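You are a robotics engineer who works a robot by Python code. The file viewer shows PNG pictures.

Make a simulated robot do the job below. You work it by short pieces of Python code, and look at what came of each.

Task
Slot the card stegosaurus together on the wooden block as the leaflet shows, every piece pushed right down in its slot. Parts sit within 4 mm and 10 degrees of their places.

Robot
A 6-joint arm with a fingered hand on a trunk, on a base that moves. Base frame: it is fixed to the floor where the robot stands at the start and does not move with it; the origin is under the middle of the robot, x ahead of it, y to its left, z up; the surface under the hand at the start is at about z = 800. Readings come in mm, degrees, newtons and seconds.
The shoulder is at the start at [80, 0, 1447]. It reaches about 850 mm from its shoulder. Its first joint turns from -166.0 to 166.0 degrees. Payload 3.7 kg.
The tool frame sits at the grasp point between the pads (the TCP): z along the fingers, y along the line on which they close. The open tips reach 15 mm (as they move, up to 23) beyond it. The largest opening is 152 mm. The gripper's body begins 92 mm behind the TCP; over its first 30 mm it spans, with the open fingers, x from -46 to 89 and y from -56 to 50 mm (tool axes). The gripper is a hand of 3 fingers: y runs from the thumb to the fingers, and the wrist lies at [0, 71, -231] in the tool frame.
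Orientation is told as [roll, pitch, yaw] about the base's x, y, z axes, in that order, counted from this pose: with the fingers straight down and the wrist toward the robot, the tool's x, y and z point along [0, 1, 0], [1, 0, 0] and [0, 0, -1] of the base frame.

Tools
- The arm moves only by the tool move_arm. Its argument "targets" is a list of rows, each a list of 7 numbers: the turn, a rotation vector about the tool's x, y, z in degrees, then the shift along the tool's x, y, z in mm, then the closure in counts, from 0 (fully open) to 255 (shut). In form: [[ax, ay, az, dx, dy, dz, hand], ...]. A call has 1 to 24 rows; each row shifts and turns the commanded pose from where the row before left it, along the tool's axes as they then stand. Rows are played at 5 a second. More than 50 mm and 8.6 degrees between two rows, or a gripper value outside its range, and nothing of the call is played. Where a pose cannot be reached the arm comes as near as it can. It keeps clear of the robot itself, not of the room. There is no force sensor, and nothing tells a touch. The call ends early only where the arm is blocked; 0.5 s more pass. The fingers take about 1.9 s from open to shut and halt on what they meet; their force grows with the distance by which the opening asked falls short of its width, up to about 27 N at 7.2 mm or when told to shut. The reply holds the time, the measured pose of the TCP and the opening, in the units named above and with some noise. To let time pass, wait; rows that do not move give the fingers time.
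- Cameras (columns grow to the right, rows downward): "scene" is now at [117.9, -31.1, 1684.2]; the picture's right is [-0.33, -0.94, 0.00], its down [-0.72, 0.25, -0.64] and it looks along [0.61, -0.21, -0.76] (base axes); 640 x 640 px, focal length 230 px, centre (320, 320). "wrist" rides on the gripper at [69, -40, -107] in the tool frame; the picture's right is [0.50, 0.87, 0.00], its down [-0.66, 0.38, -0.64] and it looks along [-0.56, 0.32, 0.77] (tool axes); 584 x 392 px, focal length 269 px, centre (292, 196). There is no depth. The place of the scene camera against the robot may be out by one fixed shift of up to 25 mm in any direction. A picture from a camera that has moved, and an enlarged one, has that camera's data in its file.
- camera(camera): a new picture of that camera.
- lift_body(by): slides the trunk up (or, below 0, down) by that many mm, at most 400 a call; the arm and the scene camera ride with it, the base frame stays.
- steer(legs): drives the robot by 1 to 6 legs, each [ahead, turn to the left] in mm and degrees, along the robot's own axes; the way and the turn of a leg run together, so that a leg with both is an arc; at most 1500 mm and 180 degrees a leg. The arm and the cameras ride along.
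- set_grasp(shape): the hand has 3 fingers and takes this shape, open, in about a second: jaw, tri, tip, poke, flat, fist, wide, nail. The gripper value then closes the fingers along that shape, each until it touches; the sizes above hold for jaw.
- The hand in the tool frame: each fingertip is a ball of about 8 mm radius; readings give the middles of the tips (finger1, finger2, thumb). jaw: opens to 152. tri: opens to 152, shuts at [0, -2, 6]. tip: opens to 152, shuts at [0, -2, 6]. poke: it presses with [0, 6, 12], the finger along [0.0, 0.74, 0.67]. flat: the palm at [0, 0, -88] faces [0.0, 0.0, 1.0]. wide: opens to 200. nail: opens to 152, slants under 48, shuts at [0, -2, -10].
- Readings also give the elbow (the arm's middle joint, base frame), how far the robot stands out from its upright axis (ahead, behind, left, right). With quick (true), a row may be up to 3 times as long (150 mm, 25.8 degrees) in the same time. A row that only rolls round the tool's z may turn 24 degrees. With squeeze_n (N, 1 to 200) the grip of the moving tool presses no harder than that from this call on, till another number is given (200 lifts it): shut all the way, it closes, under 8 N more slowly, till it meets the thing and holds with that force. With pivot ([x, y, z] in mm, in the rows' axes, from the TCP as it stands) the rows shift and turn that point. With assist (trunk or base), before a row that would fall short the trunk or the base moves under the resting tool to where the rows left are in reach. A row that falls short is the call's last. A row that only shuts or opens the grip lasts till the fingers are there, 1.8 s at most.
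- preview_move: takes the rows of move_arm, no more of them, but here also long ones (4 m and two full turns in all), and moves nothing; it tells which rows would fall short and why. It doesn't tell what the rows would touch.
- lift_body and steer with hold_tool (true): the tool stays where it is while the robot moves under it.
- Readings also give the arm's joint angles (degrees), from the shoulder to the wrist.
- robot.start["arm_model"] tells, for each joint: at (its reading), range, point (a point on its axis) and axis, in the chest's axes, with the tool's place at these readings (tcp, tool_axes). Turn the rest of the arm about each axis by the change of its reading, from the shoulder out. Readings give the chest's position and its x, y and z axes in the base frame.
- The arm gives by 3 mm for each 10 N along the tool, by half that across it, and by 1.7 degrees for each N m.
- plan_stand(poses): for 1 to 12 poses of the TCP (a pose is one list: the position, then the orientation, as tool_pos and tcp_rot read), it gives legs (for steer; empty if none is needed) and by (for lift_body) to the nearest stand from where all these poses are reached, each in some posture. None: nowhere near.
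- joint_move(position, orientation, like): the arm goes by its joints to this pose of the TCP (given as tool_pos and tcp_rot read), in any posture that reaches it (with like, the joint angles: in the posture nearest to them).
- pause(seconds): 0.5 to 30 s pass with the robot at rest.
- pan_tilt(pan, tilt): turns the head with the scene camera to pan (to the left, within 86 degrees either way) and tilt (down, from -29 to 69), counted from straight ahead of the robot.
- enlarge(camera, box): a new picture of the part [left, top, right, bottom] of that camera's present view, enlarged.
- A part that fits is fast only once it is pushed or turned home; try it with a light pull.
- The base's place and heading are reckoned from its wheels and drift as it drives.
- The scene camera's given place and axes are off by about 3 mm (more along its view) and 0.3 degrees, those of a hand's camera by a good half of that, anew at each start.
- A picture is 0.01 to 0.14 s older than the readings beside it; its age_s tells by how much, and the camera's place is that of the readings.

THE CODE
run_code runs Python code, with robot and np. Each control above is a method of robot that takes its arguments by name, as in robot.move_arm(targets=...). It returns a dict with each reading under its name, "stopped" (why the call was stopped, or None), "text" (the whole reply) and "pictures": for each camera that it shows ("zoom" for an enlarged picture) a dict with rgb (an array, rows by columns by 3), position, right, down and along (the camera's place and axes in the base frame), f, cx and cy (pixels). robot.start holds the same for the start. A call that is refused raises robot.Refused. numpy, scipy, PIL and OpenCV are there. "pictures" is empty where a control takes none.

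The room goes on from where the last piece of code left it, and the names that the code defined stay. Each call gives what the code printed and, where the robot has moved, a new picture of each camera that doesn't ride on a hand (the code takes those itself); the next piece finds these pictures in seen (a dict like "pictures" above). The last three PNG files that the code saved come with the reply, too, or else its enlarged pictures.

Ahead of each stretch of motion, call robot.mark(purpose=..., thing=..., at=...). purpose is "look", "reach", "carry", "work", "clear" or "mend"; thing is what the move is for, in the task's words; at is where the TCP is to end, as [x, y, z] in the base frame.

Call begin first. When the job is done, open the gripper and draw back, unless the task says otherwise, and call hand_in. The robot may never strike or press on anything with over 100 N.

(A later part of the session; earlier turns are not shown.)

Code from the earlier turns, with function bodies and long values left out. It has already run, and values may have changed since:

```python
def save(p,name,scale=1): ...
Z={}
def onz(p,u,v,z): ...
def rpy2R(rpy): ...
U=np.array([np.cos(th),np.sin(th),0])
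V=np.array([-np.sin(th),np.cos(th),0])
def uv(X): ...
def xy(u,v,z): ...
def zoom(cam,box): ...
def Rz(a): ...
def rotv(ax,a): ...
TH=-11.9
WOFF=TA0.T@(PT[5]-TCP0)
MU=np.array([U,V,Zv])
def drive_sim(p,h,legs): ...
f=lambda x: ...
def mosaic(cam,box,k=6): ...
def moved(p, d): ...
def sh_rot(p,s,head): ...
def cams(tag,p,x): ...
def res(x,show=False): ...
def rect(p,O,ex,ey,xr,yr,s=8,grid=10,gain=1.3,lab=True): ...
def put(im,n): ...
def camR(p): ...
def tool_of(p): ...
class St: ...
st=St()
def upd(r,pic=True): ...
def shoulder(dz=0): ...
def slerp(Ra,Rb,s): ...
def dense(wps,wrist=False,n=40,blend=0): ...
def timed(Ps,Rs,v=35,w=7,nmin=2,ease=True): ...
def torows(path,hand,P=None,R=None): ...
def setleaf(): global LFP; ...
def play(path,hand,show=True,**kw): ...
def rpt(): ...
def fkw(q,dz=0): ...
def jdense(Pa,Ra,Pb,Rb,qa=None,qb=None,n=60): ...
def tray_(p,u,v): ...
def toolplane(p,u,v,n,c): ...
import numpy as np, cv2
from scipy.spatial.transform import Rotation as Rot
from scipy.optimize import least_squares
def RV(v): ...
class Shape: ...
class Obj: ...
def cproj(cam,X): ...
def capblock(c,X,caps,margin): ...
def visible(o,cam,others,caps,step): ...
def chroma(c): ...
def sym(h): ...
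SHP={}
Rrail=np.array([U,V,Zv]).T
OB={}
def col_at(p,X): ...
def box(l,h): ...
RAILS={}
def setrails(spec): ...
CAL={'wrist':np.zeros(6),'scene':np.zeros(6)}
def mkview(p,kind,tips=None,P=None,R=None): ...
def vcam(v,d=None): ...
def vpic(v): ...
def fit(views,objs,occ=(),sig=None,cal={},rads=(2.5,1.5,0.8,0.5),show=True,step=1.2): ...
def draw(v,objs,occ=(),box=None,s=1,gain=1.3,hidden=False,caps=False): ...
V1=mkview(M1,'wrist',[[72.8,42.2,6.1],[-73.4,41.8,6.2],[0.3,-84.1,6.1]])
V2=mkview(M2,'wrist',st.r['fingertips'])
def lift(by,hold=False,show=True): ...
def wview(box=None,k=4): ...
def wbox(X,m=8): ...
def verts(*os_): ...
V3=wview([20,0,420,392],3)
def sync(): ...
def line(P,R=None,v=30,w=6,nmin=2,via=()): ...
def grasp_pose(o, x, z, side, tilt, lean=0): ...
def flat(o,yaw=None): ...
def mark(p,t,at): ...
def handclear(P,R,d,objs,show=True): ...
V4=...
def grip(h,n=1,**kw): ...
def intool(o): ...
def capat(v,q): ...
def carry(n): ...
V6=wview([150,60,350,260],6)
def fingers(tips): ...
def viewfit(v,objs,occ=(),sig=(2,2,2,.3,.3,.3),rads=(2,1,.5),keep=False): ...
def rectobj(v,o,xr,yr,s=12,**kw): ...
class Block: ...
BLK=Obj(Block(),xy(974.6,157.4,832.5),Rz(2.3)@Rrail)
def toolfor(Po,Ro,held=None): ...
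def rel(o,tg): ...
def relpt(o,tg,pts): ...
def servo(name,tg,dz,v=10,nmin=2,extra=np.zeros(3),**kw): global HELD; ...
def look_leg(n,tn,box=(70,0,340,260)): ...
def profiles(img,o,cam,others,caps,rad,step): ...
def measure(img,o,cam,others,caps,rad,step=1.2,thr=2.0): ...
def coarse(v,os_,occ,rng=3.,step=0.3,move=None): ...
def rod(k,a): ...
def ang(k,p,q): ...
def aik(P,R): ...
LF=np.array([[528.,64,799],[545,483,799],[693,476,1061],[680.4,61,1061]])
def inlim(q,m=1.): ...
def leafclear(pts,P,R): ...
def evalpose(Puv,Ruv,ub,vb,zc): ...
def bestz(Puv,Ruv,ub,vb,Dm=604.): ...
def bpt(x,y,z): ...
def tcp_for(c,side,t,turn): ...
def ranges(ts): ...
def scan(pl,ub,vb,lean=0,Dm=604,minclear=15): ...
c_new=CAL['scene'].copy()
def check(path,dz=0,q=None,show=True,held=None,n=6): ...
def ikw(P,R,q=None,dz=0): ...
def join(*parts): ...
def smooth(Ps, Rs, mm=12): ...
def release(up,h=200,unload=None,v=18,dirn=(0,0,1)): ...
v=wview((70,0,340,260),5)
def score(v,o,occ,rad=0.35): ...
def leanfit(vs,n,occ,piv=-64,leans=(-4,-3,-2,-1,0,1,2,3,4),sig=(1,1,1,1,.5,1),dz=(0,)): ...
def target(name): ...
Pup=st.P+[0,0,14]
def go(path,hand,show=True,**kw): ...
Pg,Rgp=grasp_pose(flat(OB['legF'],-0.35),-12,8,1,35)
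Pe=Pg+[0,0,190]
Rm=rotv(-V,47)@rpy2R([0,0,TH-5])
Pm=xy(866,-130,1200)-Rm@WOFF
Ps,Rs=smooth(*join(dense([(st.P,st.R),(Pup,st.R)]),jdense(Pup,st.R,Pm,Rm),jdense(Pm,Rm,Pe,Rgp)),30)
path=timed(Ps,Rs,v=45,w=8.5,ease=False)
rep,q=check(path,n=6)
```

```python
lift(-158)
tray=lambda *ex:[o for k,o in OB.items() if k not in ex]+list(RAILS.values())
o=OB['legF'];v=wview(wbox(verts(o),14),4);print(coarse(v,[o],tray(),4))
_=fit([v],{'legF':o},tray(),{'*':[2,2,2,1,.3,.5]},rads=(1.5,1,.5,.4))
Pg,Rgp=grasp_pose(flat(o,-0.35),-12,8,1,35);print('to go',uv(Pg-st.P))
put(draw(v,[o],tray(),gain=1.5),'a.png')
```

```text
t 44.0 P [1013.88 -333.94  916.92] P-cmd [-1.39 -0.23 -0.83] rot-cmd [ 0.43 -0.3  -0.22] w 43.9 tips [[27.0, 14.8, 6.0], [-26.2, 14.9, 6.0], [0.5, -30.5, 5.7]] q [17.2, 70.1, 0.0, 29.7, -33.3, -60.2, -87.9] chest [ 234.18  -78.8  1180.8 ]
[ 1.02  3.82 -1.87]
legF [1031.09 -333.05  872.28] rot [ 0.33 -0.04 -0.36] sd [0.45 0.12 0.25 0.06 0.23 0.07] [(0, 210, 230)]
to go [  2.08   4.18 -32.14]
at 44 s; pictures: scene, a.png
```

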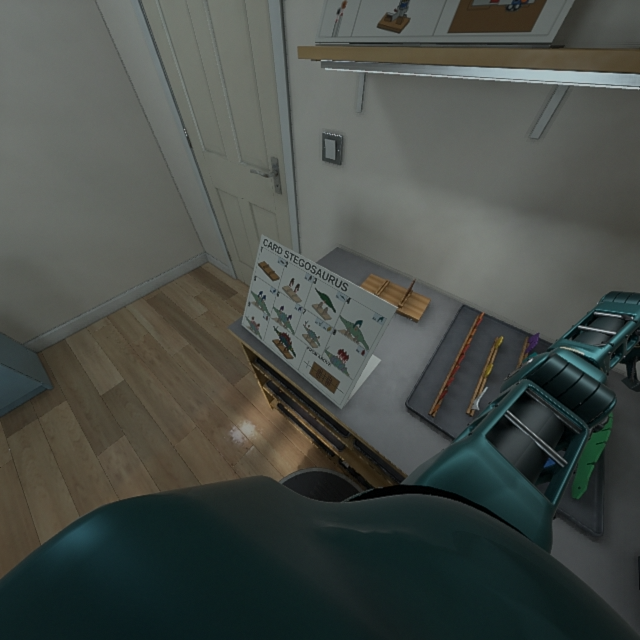

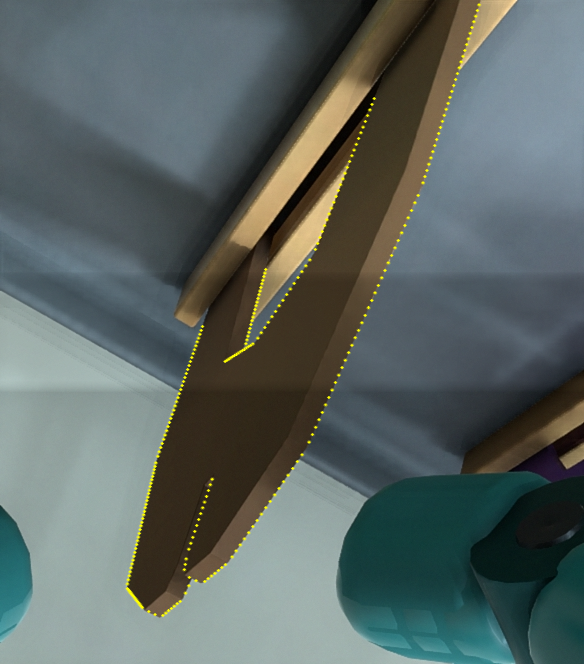

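```python
def vcam(v,d=None):
    d=CAL[v['kind']] if d is None else d;e=v.get('e',np.zeros(6))
    if v['kind']=='scene': P,R=v['P0']+d[:3],v['R0']@RV(d[3:])
    else: P,R=v['P0']+v['R0']@d[:3],v['R0']@RV(d[3:])
    if np.any(e): P=P+e[:3];R=RV(e[3:])@R
    return (P,R,v['f'],v['cx'],v['cy'])
def fit(views,objs,occ=(),sig=None,cal={},rads=(2.5,1.5,0.8,0.5),show=True,step=1.2,vsig=None):
    names=list(objs);S=np.array([(sig or {}).get(n,(sig or {}).get('*',[5,5,5,1,1,1])) for n in names],float)
    B0={n:(objs[n].P.copy(),objs[n].R.copy()) for n in names};ck=list(cal);C0={k:CAL[k].copy() for k in ck}
    vk=[i for i in range(len(views)) if vsig is not None and vsig[i] is not None]
    sg=np.r_[S.ravel(),np.ravel([cal[k] for k in ck]),np.ravel([vsig[i] for i in vk])];x=np.zeros(len(sg));allo=list(objs.values())+[o for o in occ if o not in objs.values()]
    nb=len(names)+len(ck)
    for j,i in enumerate(vk): x[6*(nb+j):6*(nb+j)+6]=views[i].get('e',np.zeros(6))/np.array(vsig[i])
    def apply(x):
        y=x*sg
        for i,n in enumerate(names): objs[n].P=B0[n][0]+B0[n][1]@y[6*i:6*i+3];objs[n].R=B0[n][1]@RV(y[6*i+3:6*i+6])
        for j,k in enumerate(ck): CAL[k]=C0[k]+y[6*(len(names)+j):6*(len(names)+j)+6]
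        for j,i in enumerate(vk): views[i]['e']=y[6*(nb+j):6*(nb+j)+6].copy()
    H=np.eye(len(x));ms=[]
    for rad in rads:
        ms=[]
        for vi,v in enumerate(views):
            cam=vcam(v)
            for n in names:
                if n in v.get('skip',()) or ('only' in v and n not in v['only']): continue
                o=objs[n];ppm=cam[2]/max(np.linalg.norm(o.P-cam[0]),60)
                m=measure(v['img'],o,cam,[b for b in allo if b not in [objs.get(k) for k in v.get('skip',())]],v['caps'],max(rad*ppm,1.6),step)
                if m is not None and len(m['P'])>2: ms.append((vi,n,m,ppm))
        if not ms: print('nothing seen');return ms
        def rs(x,parts=False):
            apply(x);cs=[vcam(v) for v in views];o=[]
            for vi,n,m,ppm in ms:
                o.append(np.sum((cproj(cs[vi],objs[n].P+m['P']@objs[n].R.T)-m['q'])*m['n'],1)/np.hypot(0.5,0.12*ppm))
            return o if parts else np.concatenate(o)
        for it in range(6):
            r=rs(x);J=np.array([(rs(x+1e-3*np.eye(len(x))[k])-r)/1e-3 for k in range(len(x))]).T if it%3==0 else J
            c=max(1.2,rad*2.5*0.6**it);w=1/(1+(r/c)**2)**2/3
            H=J.T@(w[:,None]*J)+np.eye(len(x));x=x-np.linalg.solve(H,J.T@(w*r)+x)
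        apply(x)
    sd=np.sqrt(np.diag(np.linalg.inv(H)))*sg
    if show:
        pr=rs(x,True)
        for i,n in enumerate(names):
            o=objs[n];print(n,uv(o.P),'rot',np.degrees(Rot.from_matrix(Rrail.T@o.R).as_rotvec()) if abs(o.R[:,0]@U)>0.7 else np.degrees(Rot.from_matrix(Rrail.T@Rz(-90*np.sign(o.R[:,0]@V))@o.R).as_rotvec()),'sd',sd[6*i:6*i+6],[(vi,int((abs(r)<2).sum()),m['tot']) for (vi,k,m,_),r in zip(ms,pr) if k==n])
        for j,k in enumerate(ck): print(k,CAL[k],'sd',sd[6*(len(names)+j):6*(len(names)+j)+6])
        for i in vk: print('view',i,uv(views[i]['e'][:3]),uv(views[i]['e'][3:]))
    return ms
VAa=wview([180,0,584,260],3)
Pf=OB['legF'].P.copy();OB['legF'].P=xy(1030.4,-337.0,873.25);OB['legF'].R=Rz(-0.35)@Rrail
VAa['e']=np.r_[OB['legF'].P-Pf,0,0,0]
st_={k:OB[k] for k in ('teal','body','legF','blueF','purN','purF','blueN')}
vs=[V1,V2,V3,V4,V6,VAa]
_=fit(vs,st_,list(RAILS.values()),{'*':[3,3,3,1,.1,.5]},{'wrist':[2,2,2,.25,.25,.25]},rads=(1.5,1,.6,.4),vsig=[[.7,.7,.7,.15,.15,.15]]*6,step=2)
put(draw(VAa,st_.values(),RAILS.values(),gain=1.5),'a.png')
```

```text
teal [ 925.47 -262.17  856.98] rot [ 0.22 -0.05 -0.36] sd [0.5  0.39 0.79 0.09 0.07 0.12] [(0, 101, 123), (1, 66, 78), (2, 89, 95), (3, 76, 78), (4, 102, 104), (5, 51, 61)]
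body [ 852.92 -404.97  820.68] rot [-0.01 -0.09 -0.2 ] sd [0.54 0.44 0.79 0.09 0.05 0.11] [(0, 281, 335), (1, 325, 363), (2, 149, 194), (3, 78, 94), (4, 56, 81), (5, 31, 31)]
legF [1030.3  -335.62  872.88] rot [-0.06  0.   -0.2 ] sd [0.51 0.43 0.79 0.09 0.09 0.12] [(0, 46, 96), (1, 116, 133), (2, 73, 88), (3, 21, 28), (4, 42, 46), (5, 123, 137)]
blueF [ 805.04 -334.67  848.81] rot [-0.09 -0.   -0.24] sd [0.5  0.45 0.79 0.1  0.08 0.12] [(0, 121, 132), (1, 109, 122), (2, 106, 118), (3, 65, 69), (4, 70, 74)]
purN [ 820.57 -261.84  840.58] rot [-0.27 -0.11 -0.25] sd [0.51 0.45 0.8  0.18 0.09 0.15] [(0, 92, 97), (1, 18, 23)]
purF [1035.76 -262.66  841.11] rot [ 0.1   0.01 -0.1 ] sd [0.52 0.45 0.84 0.16 0.1  0.15] [(1, 81, 98), (2, 12, 14), (5, 33, 49)]
blueN [ 699.87 -334.18  848.67] rot [-0.08 -0.03 -0.26] sd [0.51 0.58 0.8  0.12 0.08 0.12] [(0, 122, 135), (1, 109, 119), (2, 21, 36)]
wrist [ 0.44  0.14  0.12 -0.04  0.12  0.05] sd [0.39 0.58 0.75 0.07 0.09 0.11]
view 0 [0.01 0.63 0.38] [ 0.09 -0.12 -0.01]
view 1 [-0.26  0.06  0.11] [-0.03  0.06 -0.06]
view 2 [-0.17 -0.54 -0.82] [0.04 0.04 0.02]
view 3 [ 0.08 -0.54 -0.53] [-0.03  0.02 -0.03]
view 4 [0.14 0.59 0.84] [ 0.04 -0.04  0.07]
view 5 [ 0.27 -0.6   0.11] [-0.17  0.03 -0.01]
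at 44 s; pictures: a.png
```

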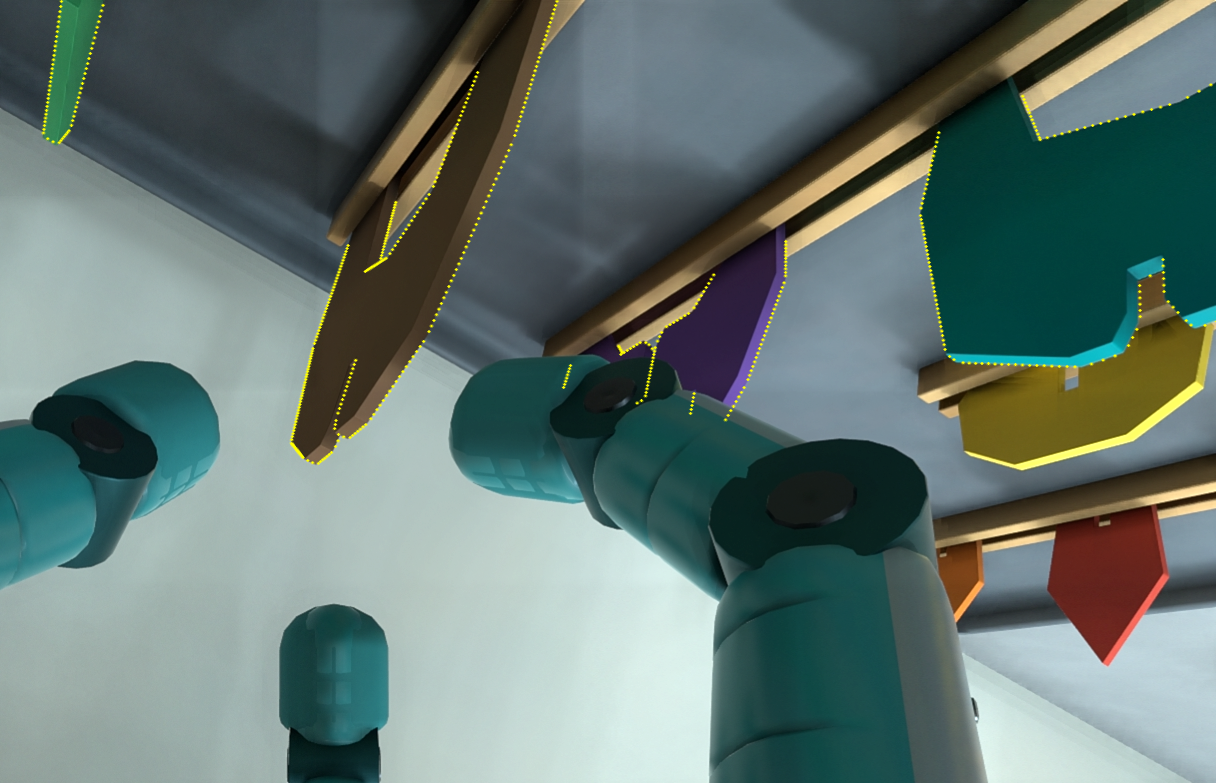

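```python
def anchor(v):
    e=v.get('e',np.zeros(6));c=v['P0'];dR=RV(e[3:]);st.P=dR@(v['TP']-c)+c+e[:3];st.R=dR@v['TR']
anchor(VAa);sync()
Pg,Rgp=grasp_pose(flat(OB['legF'],-0.25),-12,8,1,35);d=Pg-st.P;print(uv(d))
path=line(Pg-[0,0,d[2]+4],Rgp);check(path,show=False);go(path,188)
lift(d[2]+4)
def see(n,occ=None,k=4,m=12,rng=3,sig=(2,2,2,1,.3,.5),show=True):
    o=OB[n];occ=tray() if occ is None else occ;v=wview(wbox(verts(o),m),k);coarse(v,[o],occ,rng)
    fit([v],{n:o},occ,{'*':list(sig)},rads=(1.5,1,.5,.4),show=show);return v
v=see('legF');print('in tool',st.R.T@(OB['legF'].P+OB['legF'].R@[-12,0,8]-st.P))
put(draw(v,[OB['legF']],tray(),gain=1.5,caps=True),'a.png')
```

```text
[  1.04   2.34 -31.47]
  rows 2 maxD 602.6 viol 0.0 leaf 194 wall 63 elbowz 1014 jump 1
t 44.8 P [1015.8  -331.65  911.48] P-cmd [ 0.63  0.71 -1.38] rot-cmd [-0.02  0.25  0.2 ] w 40.6 tips [[24.5, 13.3, 6.5], [-24.3, 14.0, 5.8], [0.1, -28.3, 6.1]] q [16.9, 70.4, 0.0, 28.1, -33.9, -59.3, -87.6] chest [ 234.5   -78.84 1180.7 ]
t 45.7 P [1016.14 -332.46  886.4 ] P-cmd [ 0.98 -0.11  1.01] rot-cmd [0.07 0.17 0.24] w 40.9 tips [[24.7, 14.0, 6.3], [-25.5, 14.0, 5.2], [-0.8, -29.7, 6.1]] q [16.9, 70.4, 0.0, 28.3, -33.8, -59.4, -87.7] chest [ 236.25  -77.96 1151.1 ]
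legF [1032.27 -335.56  873.79] rot [ 0.09 -0.   -0.24] sd [0.42 0.11 0.16 0.06 0.23 0.06] [(0, 214, 234)]
in tool [-0.76 -3.06  6.14]
at 46 s; pictures: scene, a.png
```

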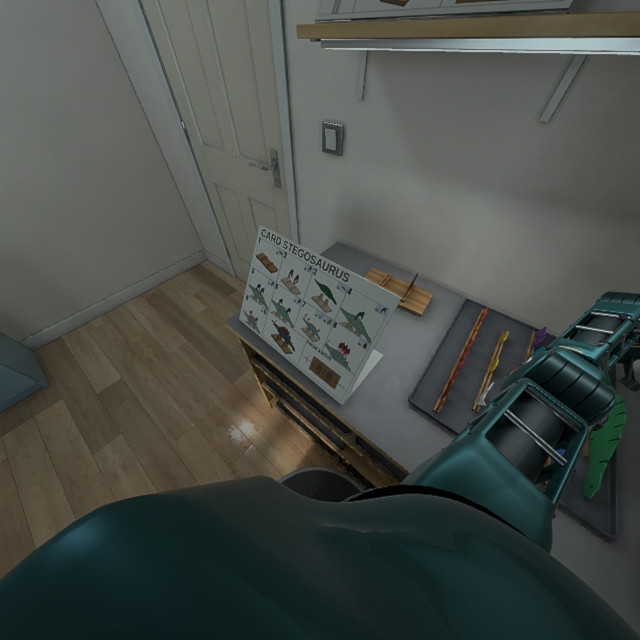

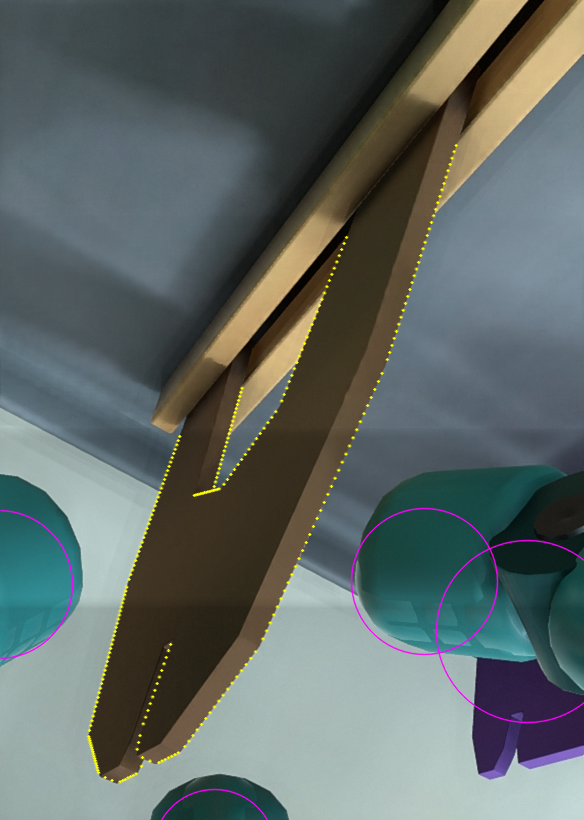

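```python
grip(255,squeeze_n=7)
o=OB['legF'];v=see('legF',sig=(2,2,2,2,1,2));HELD=intool(o);print('in tool',st.R.T@(o.P+o.R@[-12,0,8]-st.P),HELD[1][:,1])
mark('carry','second leg piece',xy(957,207,898))
lift(205);carry('legF');o.shape=SHP['leg']
v=see('legF',[],k=5,sig=(2,2,2,2,1,2));HELD=intool(o);print('in tool',st.R.T@(o.P+o.R@[-12,0,8]-st.P),HELD[1][:,1])
put(draw(v,[o],gain=1.5),'a.png')
Z['base']=zoom('scene',[250,400,400,550]);put(np.clip(Z['base']['rgb']*2.2,0,255).astype(np.uint8),'b.png')
```

```text
t 47.6 P [1016.05 -330.05  883.55] P-cmd [ 0.88  2.3  -1.84] rot-cmd [0.06 0.29 0.21] w 3.3 tips [[6.7, 4.2, 7.6], [-8.2, 5.0, 5.9], [0.3, -13.2, 6.6]] q [16.9, 70.4, 0.0, 28.3, -33.8, -59.4, -87.7] chest [ 236.57  -78.   1151.2 ]
legF [1033.   -334.56  871.47] rot [ 1.22  0.17 -0.13] sd [0.57 0.14 0.22 0.12 0.52 0.08] [(0, 150, 165)]
in tool [-1.8  -4.65  6.15] [-0.01  1.   -0.02]
t 51.2 P [1014.84 -331.75 1088.88] P-cmd [-0.33  0.6  -1.5 ] rot-cmd [0.05 0.32 0.26] w 3.4 tips [[7.3, 4.6, 6.1], [-6.2, 3.4, 6.4], [0.4, -12.3, 7.2]] q [16.9, 70.7, 0.0, 27.9, -33.9, -59.3, -87.6] chest [ 235.5   -78.73 1354.  ]
legF [1030.29 -335.83 1077.09] rot [ 0.93  1.93 -0.25] sd [0.33 0.1  0.17 0.07 0.25 0.05] [(0, 220, 232)]
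in tool [-1.14 -4.16  4.91] [-0.01  1.   -0.01]
at 51 s; pictures: scene, a.png, b.png
```

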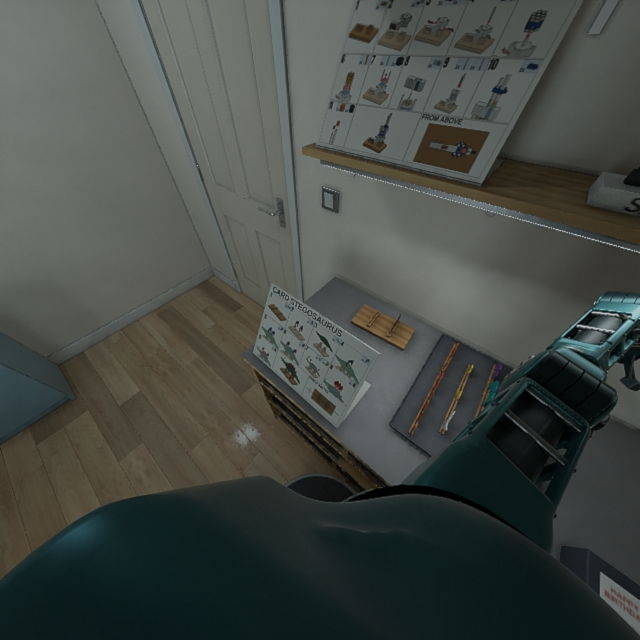

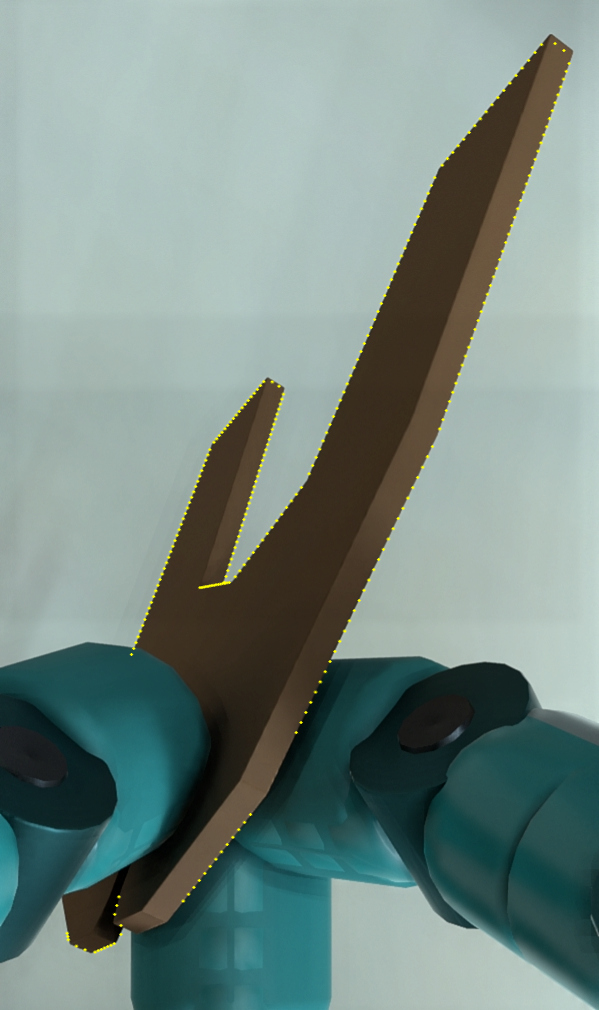

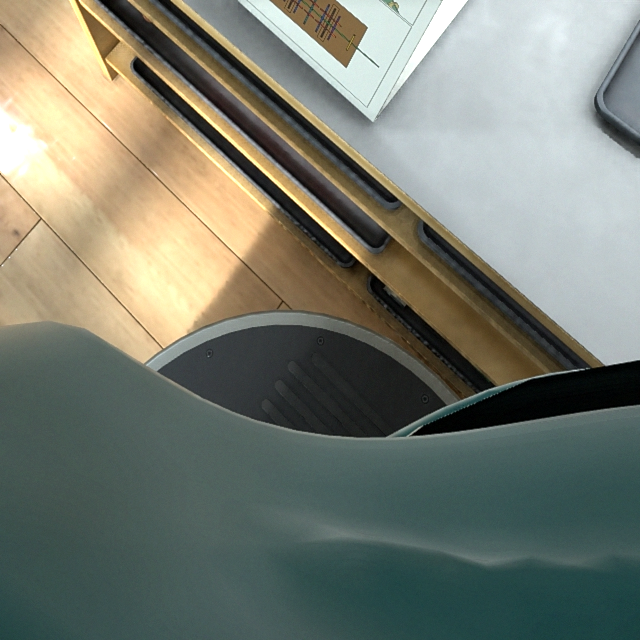

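```python
pb=vpic(mkview(Z['base'],'scene'));ctr=np.array([236,-78.5])
for z in (150,200,250,300):
    print(z,[ (np.round(uv(onz(pb,*q,z))[:2]-ctr),round(np.linalg.norm(uv(onz(pb,*q,z))[:2]-ctr))) for q in [(146,364),(205,326),(285,310),(380,335),(458,399)]])
for z in (60,100,140): print('shelf',z,[uv(onz(pb,*q,z))[:2] for q in [(130,82),(280,218),(450,385)]])
def base_now(): 
    x,y,h=st.r['robot x, y, heading'];return np.array([x,y]),h
def shift_legs(ut,vt,a,ht=TH):
    p,h=base_now();tg=xy(ut,vt,0)[:2]
    f=lambda x:[[-x[0],-a+(TH-h)],[-x[0],a],[x[1],a],[x[1],-a+(ht-TH)]]
    s=least_squares(lambda x:drive_sim(p,h,f(x))[0]-tg,[120,120]);return [[round(float(i),1),round(float(j),1)] for i,j in f(s.x)]
print(base_now(),uv(np.r_[base_now()[0],0]),shift_legs(237,85,38))
```

```text
150 [(array([ 70., 272.]), 281), (array([142., 243.]), 281), (array([214., 178.]), 278), (array([266.,  73.]), 275), (array([272., -33.]), 274)]
200 [(array([ 71., 265.]), 275), (array([140., 237.]), 275), (array([210., 174.]), 273), (array([260.,  73.]), 270), (array([266., -30.]), 267)]
250 [(array([ 72., 258.]), 268), (array([138., 231.]), 269), (array([206., 170.]), 267), (array([254.,  73.]), 264), (array([259., -26.]), 261)]
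300 [(array([ 73., 251.]), 261), (array([137., 224.]), 263), (array([202., 166.]), 261), (array([248.,  72.]), 258), (array([253., -23.]), 254)]
shelf 60 [array([534.38, 463.3 ]), array([534.93, 177.98]), array([ 524.53, -102.85])]
shelf 100 [array([529.02, 450.73]), array([529.56, 172.95]), array([ 519.43, -100.46])]
shelf 140 [array([523.65, 438.17]), array([524.18, 167.92]), array([514.33, -98.07])]
(array([ 213.1, -125.4]), -12.7) [234.38 -78.76   0.  ] [[-126.8, -37.2], [-126.8, 38.0], [128.1, 38.0], [128.1, -38.0]]
at 51 s; pictures: none, as the robot has not moved
```

```python
def drive(legs):
    r=robot.steer(legs=legs);upd(r);sync()
    if r['stopped']: print('STOPPED',r['stopped'])
    p,h=base_now();print('base',uv(np.r_[p,0]),h-TH);rpt();return r
drive(shift_legs(238,85,38));carry('legF')
CAL['scene']=c_new.copy()
def sview(X,m=10,k=6):
    p=robot.camera(camera='scene')['pictures']['scene'];c=vcam(mkview(p,'scene'));q=cproj(c,np.array(X))
    return mkview(mosaic('scene',[q[:,0].min()-m,q[:,1].min()-m,q[:,0].max()+m,q[:,1].max()+m],k),'scene',st.r['fingertips'],st.P,st.R)
blkpts=lambda:[BLK.P+BLK.R@[a,b,c] for a in (-60,60) for b in (-120,120) for c in (-30,80)]
VS5=sview(blkpts());put(draw(VS5,[BLK,OB['legN']],s=1.5,gain=1.4),'a.png')
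```

```text
base [245.12  83.64   0.  ] 0.20000000000000107
t 59.1 P [1029.31 -155.85 1089.76] P-cmd [0. 0. 0.] rot-cmd [0. 0. 0.] w 3.4 tips [[6.0, 4.6, 5.8], [-6.2, 3.4, 6.4], [0.4, -12.3, 7.2]] q [16.8, 70.7, 0.0, 28.0, -34.2, -59.8, -87.1] chest [ 246.27   83.99 1354.4 ]
at 59 s; pictures: scene, a.png
```

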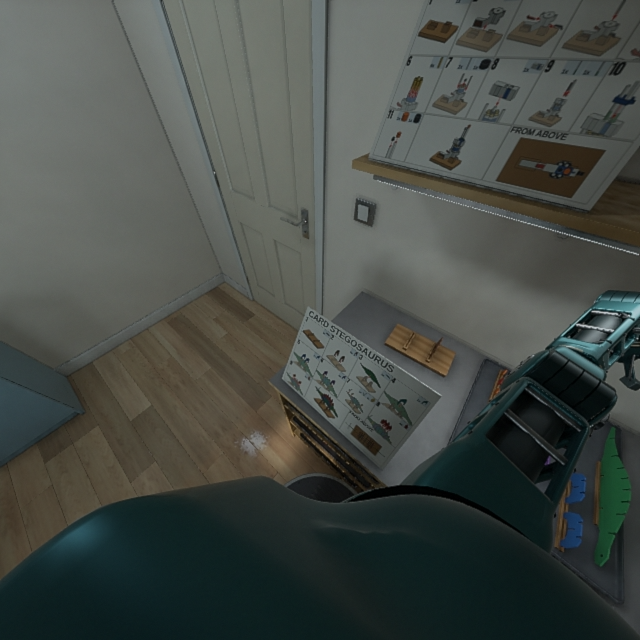

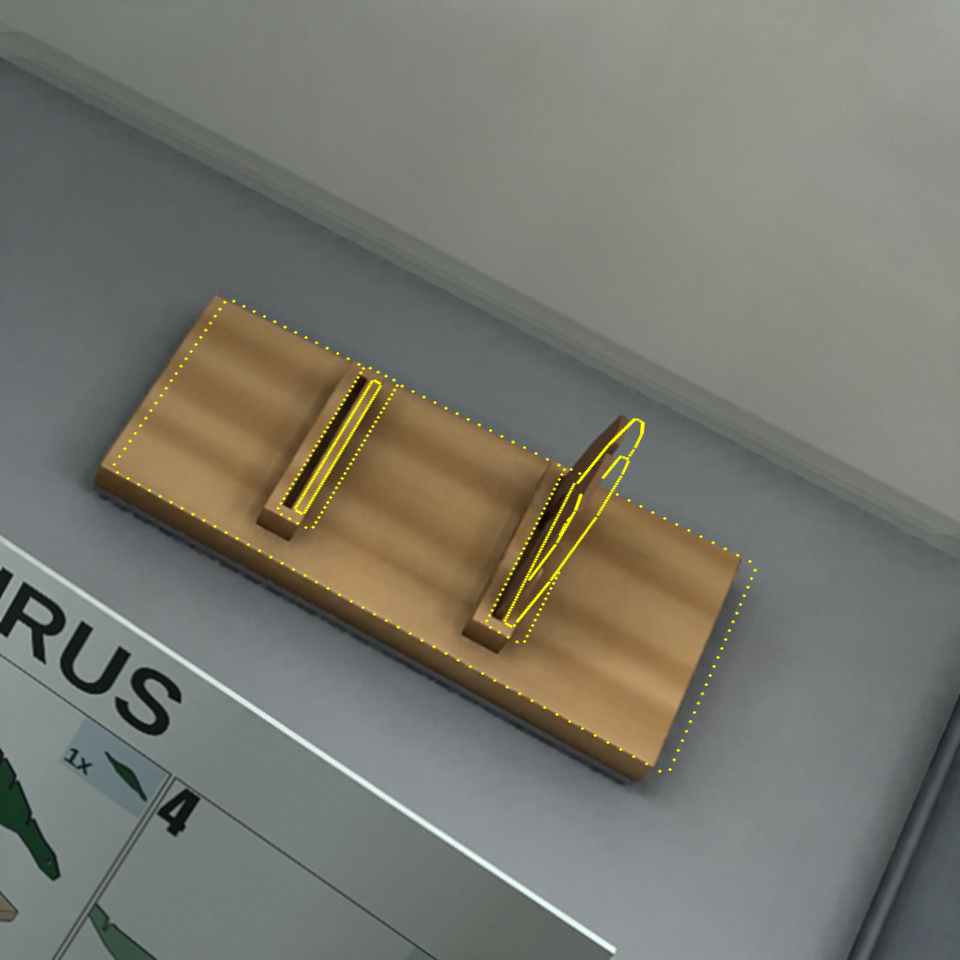

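```python
def reframe(dR,c0,c1,skip=()):
    """move the model: X -> dR(X-c0)+c1"""
    global LF
    for k,o in list(OB.items())+list(RAILS.items())+[('blk',BLK)]:
        if k in skip: continue
        o.P=dR@(o.P-c0)+c1;o.R=dR@o.R
    LF=((LF@MU-c0)@dR.T+c1)@MU.T;setleaf()
def realign(vs,objs,skip=(),sig=(6,6,1,.1,.1,.5)):
    v=vs;fit([v],objs,list(RAILS.values())+[o for k,o in OB.items() if k not in skip],{'*':[.01]*6},rads=(8,5,3,2,1.2,1),vsig=[list(sig)],show=False)
    e=v.pop('e');c=vcam(v)[0];print('view',uv(e[:3]),uv(e[3:]));dR=RV([0,0,-e[5]]);P0=BLK.P.copy();P1=RV(e[3:]).T@(P0-c-e[:3])+c
    P1[2]=P0[2];reframe(dR,P0,P1,skip);print('block now',uv(BLK.P),np.degrees(np.arctan2(BLK.R[:,0]@V,BLK.R[:,0]@U)))
BLK.P=xy(972.6,157.8,832.2);BLK.R=Rz(2.55)@Rrail
OB['legN'].P=BLK.P+BLK.R@[0.2,-47.4,57.6];OB['legN'].R=BLK.R@RV([2.07,0,0])
VS6=mkview(mosaic('scene',[375,305,640,575],4),'scene')
VS6['e']=np.r_[xy(0,-6,0),0,0,0]
realign(VS6,{'blk':BLK,'legN':OB['legN'],'body':OB['body'],'blueN':OB['blueN']},skip=('legF',))
put(draw(VS6,[BLK,OB['legN'],OB['body'],OB['blueN']],s=1.2,gain=1.4),'a.png')
Pt,Rt_=toolfor(*target('legT'));print(uv(Pt))
HS=(HELD[0],HELD[1],SHP['leg'])
Ph=Pt+[0,0,12.4+14]
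path=timed(*smooth(*dense([(st.Pc,st.Rc),(Ph+xy(8,-90,70),Rt_),(Ph+xy(0,0,25),Rt_),(Ph,Rt_)]),20),v=38);rep,q=check(path,held=HS)
check([(Pt+[0,0,z],Rt_) for z in (20,12,8,4,0)],q=q);
```

```text
view [ 1.64 -4.03 -2.78] [-0.18 -0.11  0.03]
block now [969.59 163.81 832.2 ] 2.518641363068315
[951.59 212.26 901.  ]
   u v z  D viol leaf wall elbowz | joints
   [1027, -145, 1086, 596, 0, 130, 31, 1168, 16, 67, 36, -34, -64, -89]
   [1013, -90, 1068, 571, 0, 74, 44, 1115, 11, 57, 53, -35, -72, -89]
   [997, -25, 1046, 549, 0, 42, 59, 1078, 4, 50, 64, -38, -78, -87]
   [980, 40, 1025, 536, 0, 28, 75, 1053, -3, 44, 70, -41, -81, -82]
   [964, 104, 1003, 532, 0, 20, 91, 1037, -10, 41, 72, -45, -84, -76]
   [956, 168, 975, 547, 0, 14, 99, 1036, -17, 41, 65, -49, -84, -67]
   [952, 212, 939, 571, 0, 5, 103, 1044, -22, 43, 53, -51, -81, -56]
   [952, 212, 927, 576, 0, 0, 103, 1044, -22, 43, 51, -51, -80, -54]
  rows 14 maxD 595.7 viol 0.0 leaf 0 wall 31 elbowz 1034 jump 9
   u v z  D viol leaf wall elbowz | joints
   [952, 212, 921, 579, 0, -2, 126, 1045, -22, 43, 49, -51, -79, -53]
   [952, 212, 913, 582, 0, -5, 126, 1046, -22, 44, 47, -52, -78, -51]
   [952, 212, 909, 584, 0, -7, 126, 1047, -22, 44, 45, -52, -77, -51]
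   [952, 212, 905, 586, 0, -8, 126, 1048, -22, 44, 44, -52, -76, -50]
   [952, 212, 901, 588, 0, -10, 126, 1049, -22, 44, 43, -52, -76, -49]
   [952, 212, 901, 588, 0, -10, 126, 1049, -22, 44, 43, -52, -76, -49]
  rows 5 maxD 587.7 viol 0.0 leaf -10 wall 126 elbowz 1045 jump 2
at 59 s; pictures: a.png
```

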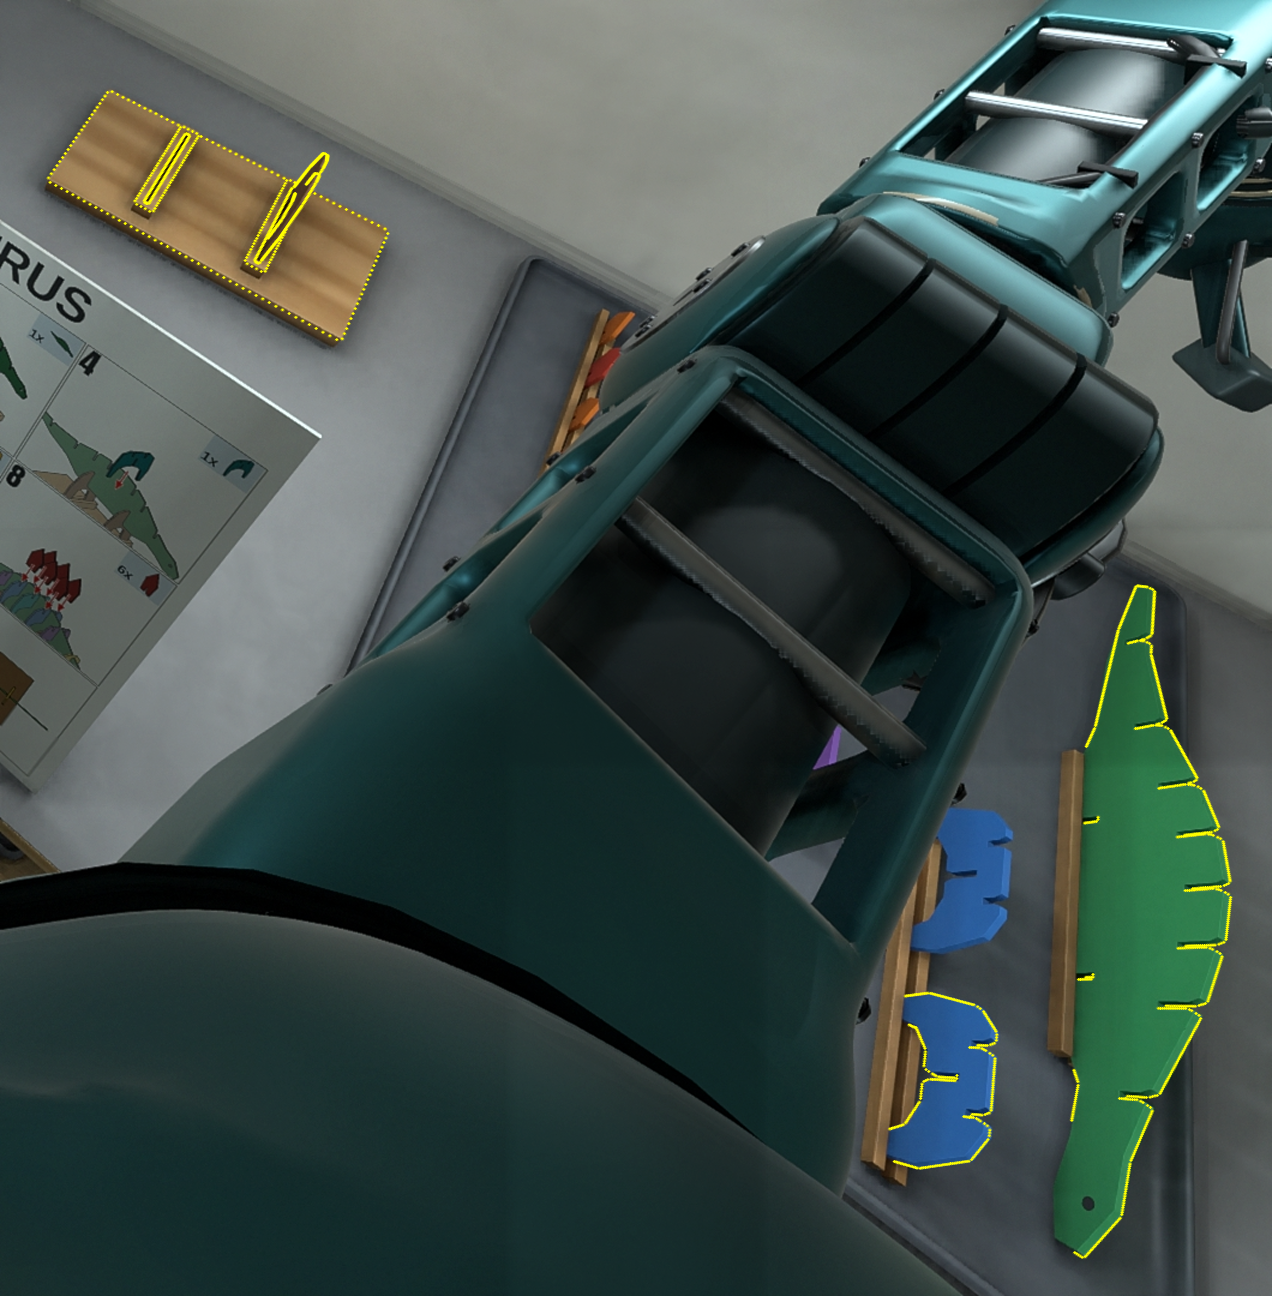

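```python
for dz in (30,36,40,44):
    print(dz);check([(Pt+[0,0,z],Rt_) for z in (100,70,40,20,12,8,4)],dz=dz,q=q,n=8)
Pa=Pt+xy(4,-60,115)
path=line(Pa,Rt_,v=38);rep,q=check(path,held=HS)
```

```text
30
   u v z  D viol leaf wall elbowz | joints
   [952, 212, 1001, 559, 0, 48, 126, 1076, -22, 43, 60, -50, -86, -62]
   [952, 212, 971, 570, 0, 36, 126, 1074, -22, 43, 54, -51, -82, -57]
   [952, 212, 941, 583, 0, 24, 126, 1076, -22, 44, 46, -52, -77, -51]
   [952, 212, 921, 592, 0, 17, 126, 1082, -22, 45, 39, -53, -74, -46]
   [952, 212, 913, 596, 0, 15, 126, 1087, -22, 46, 36, -54, -72, -44]
   [952, 212, 909, 598, 0, 15, 126, 1089, -22, 46, 33, -54, -71, -43]
   [952, 212, 905, 600, 0, 15, 126, 1093, -22, 47, 31, -54, -70, -41]
   [952, 212, 905, 600, 0, 15, 126, 1093, -22, 47, 31, -54, -70, -41]
  rows 7 maxD 600.0 viol 0.0 leaf 15 wall 126 elbowz 1074 jump 8
36
   u v z  D viol leaf wall elbowz | joints
   [952, 212, 1001, 561, 0, 51, 126, 1081, -22, 43, 59, -50, -85, -61]
   [952, 212, 971, 573, 0, 39, 126, 1080, -22, 43, 53, -51, -81, -56]
   [952, 212, 941, 586, 0, 28, 126, 1084, -22, 44, 44, -52, -76, -50]
   [952, 212, 921, 595, 0, 22, 126, 1092, -22, 46, 36, -53, -73, -45]
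   [952, 212, 913, 599, 0, 21, 126, 1097, -22, 47, 32, -54, -71, -42]
   [952, 212, 909, 601, 0, 21, 126, 1101, -22, 47, 30, -55, -70, -41]
   [952, 212, 905, 603, 0, 21, 126, 1106, -22, 48, 27, -55, -69, -39]
   [952, 212, 905, 603, 0, 21, 126, 1106, -22, 48, 27, -55, -69, -39]
  rows 7 maxD 603.0 viol 0.0 leaf 21 wall 126 elbowz 1080 jump 8
40
   u v z  D viol leaf wall elbowz | joints
   [952, 212, 1001, 563, 0, 54, 126, 1085, -22, 43, 58, -50, -84, -60]
   [952, 212, 971, 575, 0, 42, 126, 1084, -22, 43, 52, -51, -80, -55]
   [952, 212, 941, 588, 0, 30, 126, 1089, -22, 44, 43, -52, -76, -49]
   [952, 212, 921, 597, 0, 25, 126, 1098, -22, 46, 35, -54, -72, -43]
   [952, 212, 913, 601, 0, 24, 126, 1105, -22, 47, 30, -55, -70, -41]
   [952, 212, 909, 603, 0, 25, 126, 1110, -22, 48, 27, -55, -69, -39]
   [952, 212, 905, 605, 0, 26, 126, 1117, -22, 50, 23, -56, -67, -37]
   [952, 212, 905, 605, 0, 26, 126, 1117, -22, 50, 23, -56, -67, -37]
  rows 7 maxD 605.0 viol 0.0 leaf 24 wall 126 elbowz 1084 jump 9
44
   u v z  D viol leaf wall elbowz | joints
   [952, 212, 1001, 564, 0, 56, 126, 1088, -22, 43, 57, -50, -84, -59]
   [952, 212, 971, 576, 0, 44, 126, 1088, -22, 43, 51, -51, -80, -54]
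   [952, 212, 941, 590, 0, 33, 126, 1094, -22, 44, 41, -53, -75, -48]
   [952, 212, 921, 599, 0, 28, 126, 1105, -22, 47, 32, -54, -71, -42]
   [952, 212, 913, 603, 0, 29, 126, 1114, -22, 48, 27, -55, -69, -39]
   [952, 212, 909, 605, 0, 30, 126, 1121, -22, 50, 23, -56, -67, -37]
   [952, 212, 905, 607, 0, 36, 126, 1137, -22, 53, 15, -58, -65, -32]
   [952, 212, 905, 607, 0, 36, 126, 1137, -22, 53, 15, -58, -65, -32]
  rows 7 maxD 607.1 viol 0.0 leaf 28 wall 126 elbowz 1088 jump 9
   u v z  D viol leaf wall elbowz | joints
   [1027, -145, 1087, 595, 0, 129, 31, 1168, 16, 67, 36, -34, -64, -89]
   [1021, -121, 1081, 584, 0, 103, 36, 1142, 14, 62, 45, -34, -68, -90]
   [1013, -87, 1073, 570, 0, 74, 44, 1116, 11, 57, 54, -35, -73, -90]
   [1005, -53, 1065, 557, 0, 54, 52, 1097, 7, 53, 61, -36, -77, -89]
   [997, -19, 1057, 547, 0, 42, 59, 1081, 4, 50, 65, -38, -79, -87]
   [988, 15, 1049, 539, 0, 38, 67, 1069, 0, 48, 69, -40, -82, -85]
   [980, 49, 1041, 533, 0, 33, 75, 1059, -4, 45, 71, -42, -84, -83]
   [972, 83, 1033, 529, 0, 30, 83, 1051, -7, 44, 73, -44, -86, -80]
   [964, 117, 1024, 528, 0, 28, 91, 1045, -11, 43, 73, -46, -87, -78]
   [958, 141, 1019, 529, 0, 28, 96, 1043, -14, 42, 73, -47, -88, -75]
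   [956, 152, 1016, 530, 0, 28, 99, 1042, -15, 42, 73, -47, -89, -74]
   [956, 152, 1016, 530, 0, 28, 99, 1042, -15, 42, 73, -47, -89, -74]
  rows 11 maxD 595.4 viol 0.0 leaf 28 wall 31 elbowz 1042 jump 9
at 59 s; pictures: none, as the robot has not moved
```

```python
go(path,255)
lift(36,hold=True)
carry('legF');sync()
Ph=Pt+[0,0,12.4+10]
path=timed(*smooth(*dense([(st.Pc,st.Rc),(Ph+xy(0,0,40),Rt_),(Ph,Rt_)]),20),v=24);rep,q=check(path,held=HS,n=4)
if rep[:,5].min()>17:
    go(path,255);carry('legF')
    o=OB['legF'];v=wview([200,0,480,230],5)
    print(coarse(v,[o],[BLK],2),coarse(v,[BLK,OB['legN']],[o],6))
    put(draw(v,[o,BLK,OB['legN']],gain=1.3),'a.png')
    vs=sview(blkpts());put(draw(vs,[BLK,OB['legN'],o],s=1.4,gain=1.4),'b.png')
```

```text
t 61.8 P [ 956.9   151.75 1015.46] P-cmd [ 1.32 -0.51 -0.54] rot-cmd [ 0.16 -0.01  0.19] w 3.4 tips [[6.0, 4.6, 5.8], [-6.2, 3.4, 6.4], [0.4, -12.3, 7.2]] q [-15.0, 42.1, 0.0, 72.1, -47.2, -88.1, -74.3] chest [ 244.94   84.01 1353.5 ]
t 62.9 P [ 957.05  151.97 1015.57] P-cmd [ 1.46 -0.29 -0.42] rot-cmd [0.22 0.01 0.2 ] w 3.4 tips [[6.0, 4.6, 5.8], [-6.2, 3.4, 6.4], [0.4, -12.3, 7.2]] q [-15.1, 40.5, 0.0, 67.9, -47.4, -84.1, -69.9] chest [ 245.83   83.18 1388.5 ]
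   u v z  D viol leaf wall elbowz | joints
   [957, 158, 1011, 545, 0, 46, 98, 1069, -16, 41, 66, -48, -84, -68]
   [955, 170, 1000, 551, 0, 43, 99, 1069, -17, 41, 64, -49, -83, -65]
   [954, 188, 985, 561, 0, 40, 101, 1072, -19, 42, 59, -50, -82, -61]
   [952, 204, 969, 572, 0, 36, 102, 1076, -21, 43, 53, -51, -80, -56]
   [952, 212, 947, 583, 0, 29, 103, 1081, -22, 44, 46, -52, -78, -51]
   [952, 212, 931, 590, 0, 24, 103, 1085, -22, 45, 41, -53, -75, -48]
   [952, 212, 923, 594, 0, 22, 103, 1089, -22, 45, 38, -53, -73, -46]
   [952, 212, 923, 594, 0, 22, 103, 1089, -22, 45, 38, -53, -73, -46]
  rows 7 maxD 593.8 viol 0.0 leaf 22 wall 98 elbowz 1069 jump 7
t 65.0 P [948.85 213.41 922.65] P-cmd [-2.74  1.15 -0.75] rot-cmd [ 0.07  0.06 -0.39] w 3.4 tips [[6.0, 4.6, 5.8], [-6.2, 3.4, 6.4], [0.4, -12.3, 7.2]] q [-21.9, 44.8, 0.0, 39.3, -52.8, -74.1, -46.1] chest [ 245.73   83.16 1388.5 ]
[-1.7  -0.63  1.02] [3.62 2.   0.01]
at 65 s; pictures: scene, a.png, b.png
```

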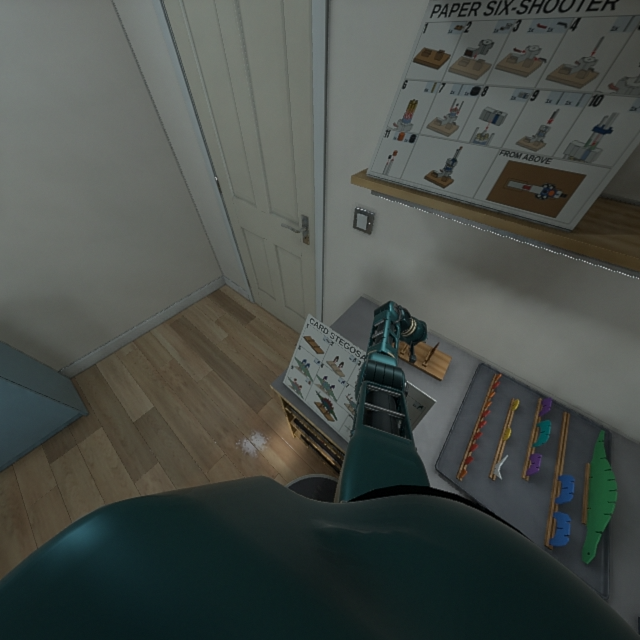

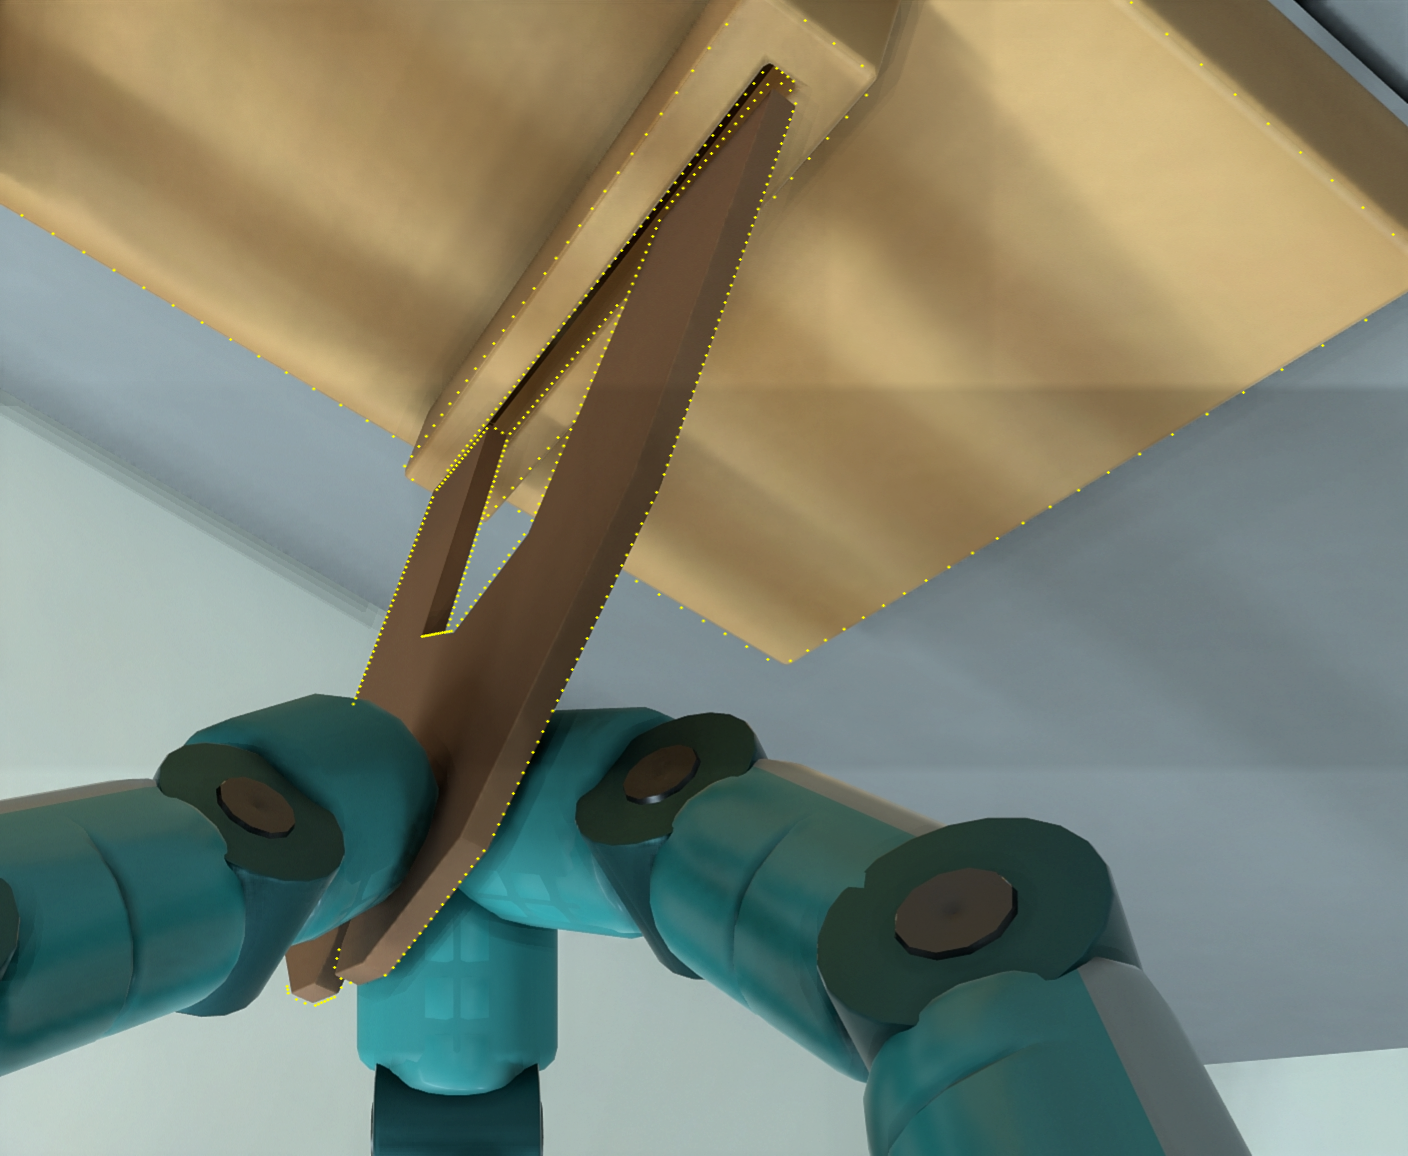

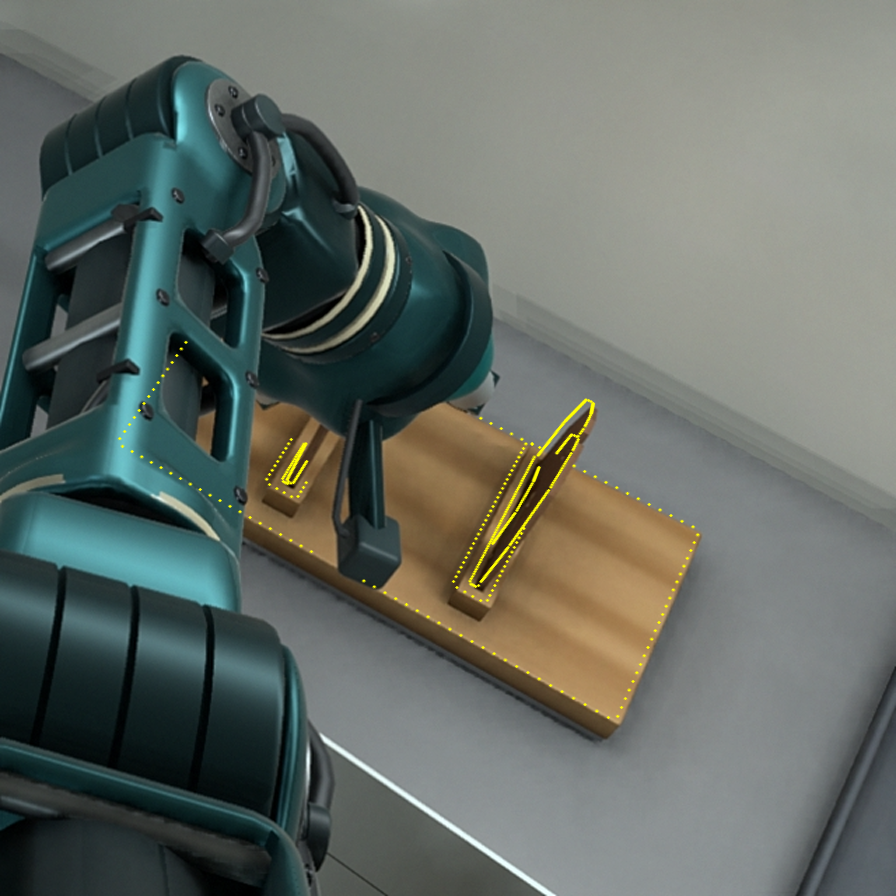

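```python
SHP['legC']=Shape(SHP['leg'].p,crease=True);o.shape=SHP['legC']
BLK.shape=Block(sl=85.3,sw=3.9,hl=96.4,hw=15.6,hh=14,bw=119.4,bl=239.4)
for it in range(2):
    _=fit([v],{'legF':o,'blk':BLK},[OB['legN']],{'legF':[2,2,2,2,2,2],'blk':[3,3,3,.15,.15,1]},rads=(1.5,1,.7,.5,.4),step=0.8)
print(rel(o,target('legT')),relpt(o,target('legT'),[(-41,-70),(41,-70)]));print('in tool',st.R.T@(o.P+o.R@[-12,0,8]-st.P))
put(draw(v,[o,BLK],gain=1.3,box=(250,0,950,700),s=2),'a.png')
```

```text
legF [966.46 209.87 911.23] rot [-0.29  1.12  1.63] sd [0.25 0.07 0.11 0.04 0.15 0.03] [(0, 510, 543)]
blk [973.15 166.62 832.41] rot [0.06 0.22 3.17] sd [0.12 0.04 0.16 0.05 0.07 0.04] [(0, 212, 220)]
legF [966.59 209.91 911.19] rot [-0.31  1.18  1.63] sd [0.25 0.07 0.1  0.04 0.15 0.03] [(0, 505, 542)]
blk [972.76 166.54 832.65] rot [0.01 0.18 3.16] sd [0.18 0.05 0.2  0.06 0.06 0.04] [(0, 201, 219)]
(array([-4.02, -1.35, 20.92]), array([-0.28,  1.  , -1.53])) [array([-5.23, -0.58, 21.65]), array([-5.27, -2.77, 20.22])]
in tool [-2.67 -4.    6.05]
at 65 s; pictures: a.png
```

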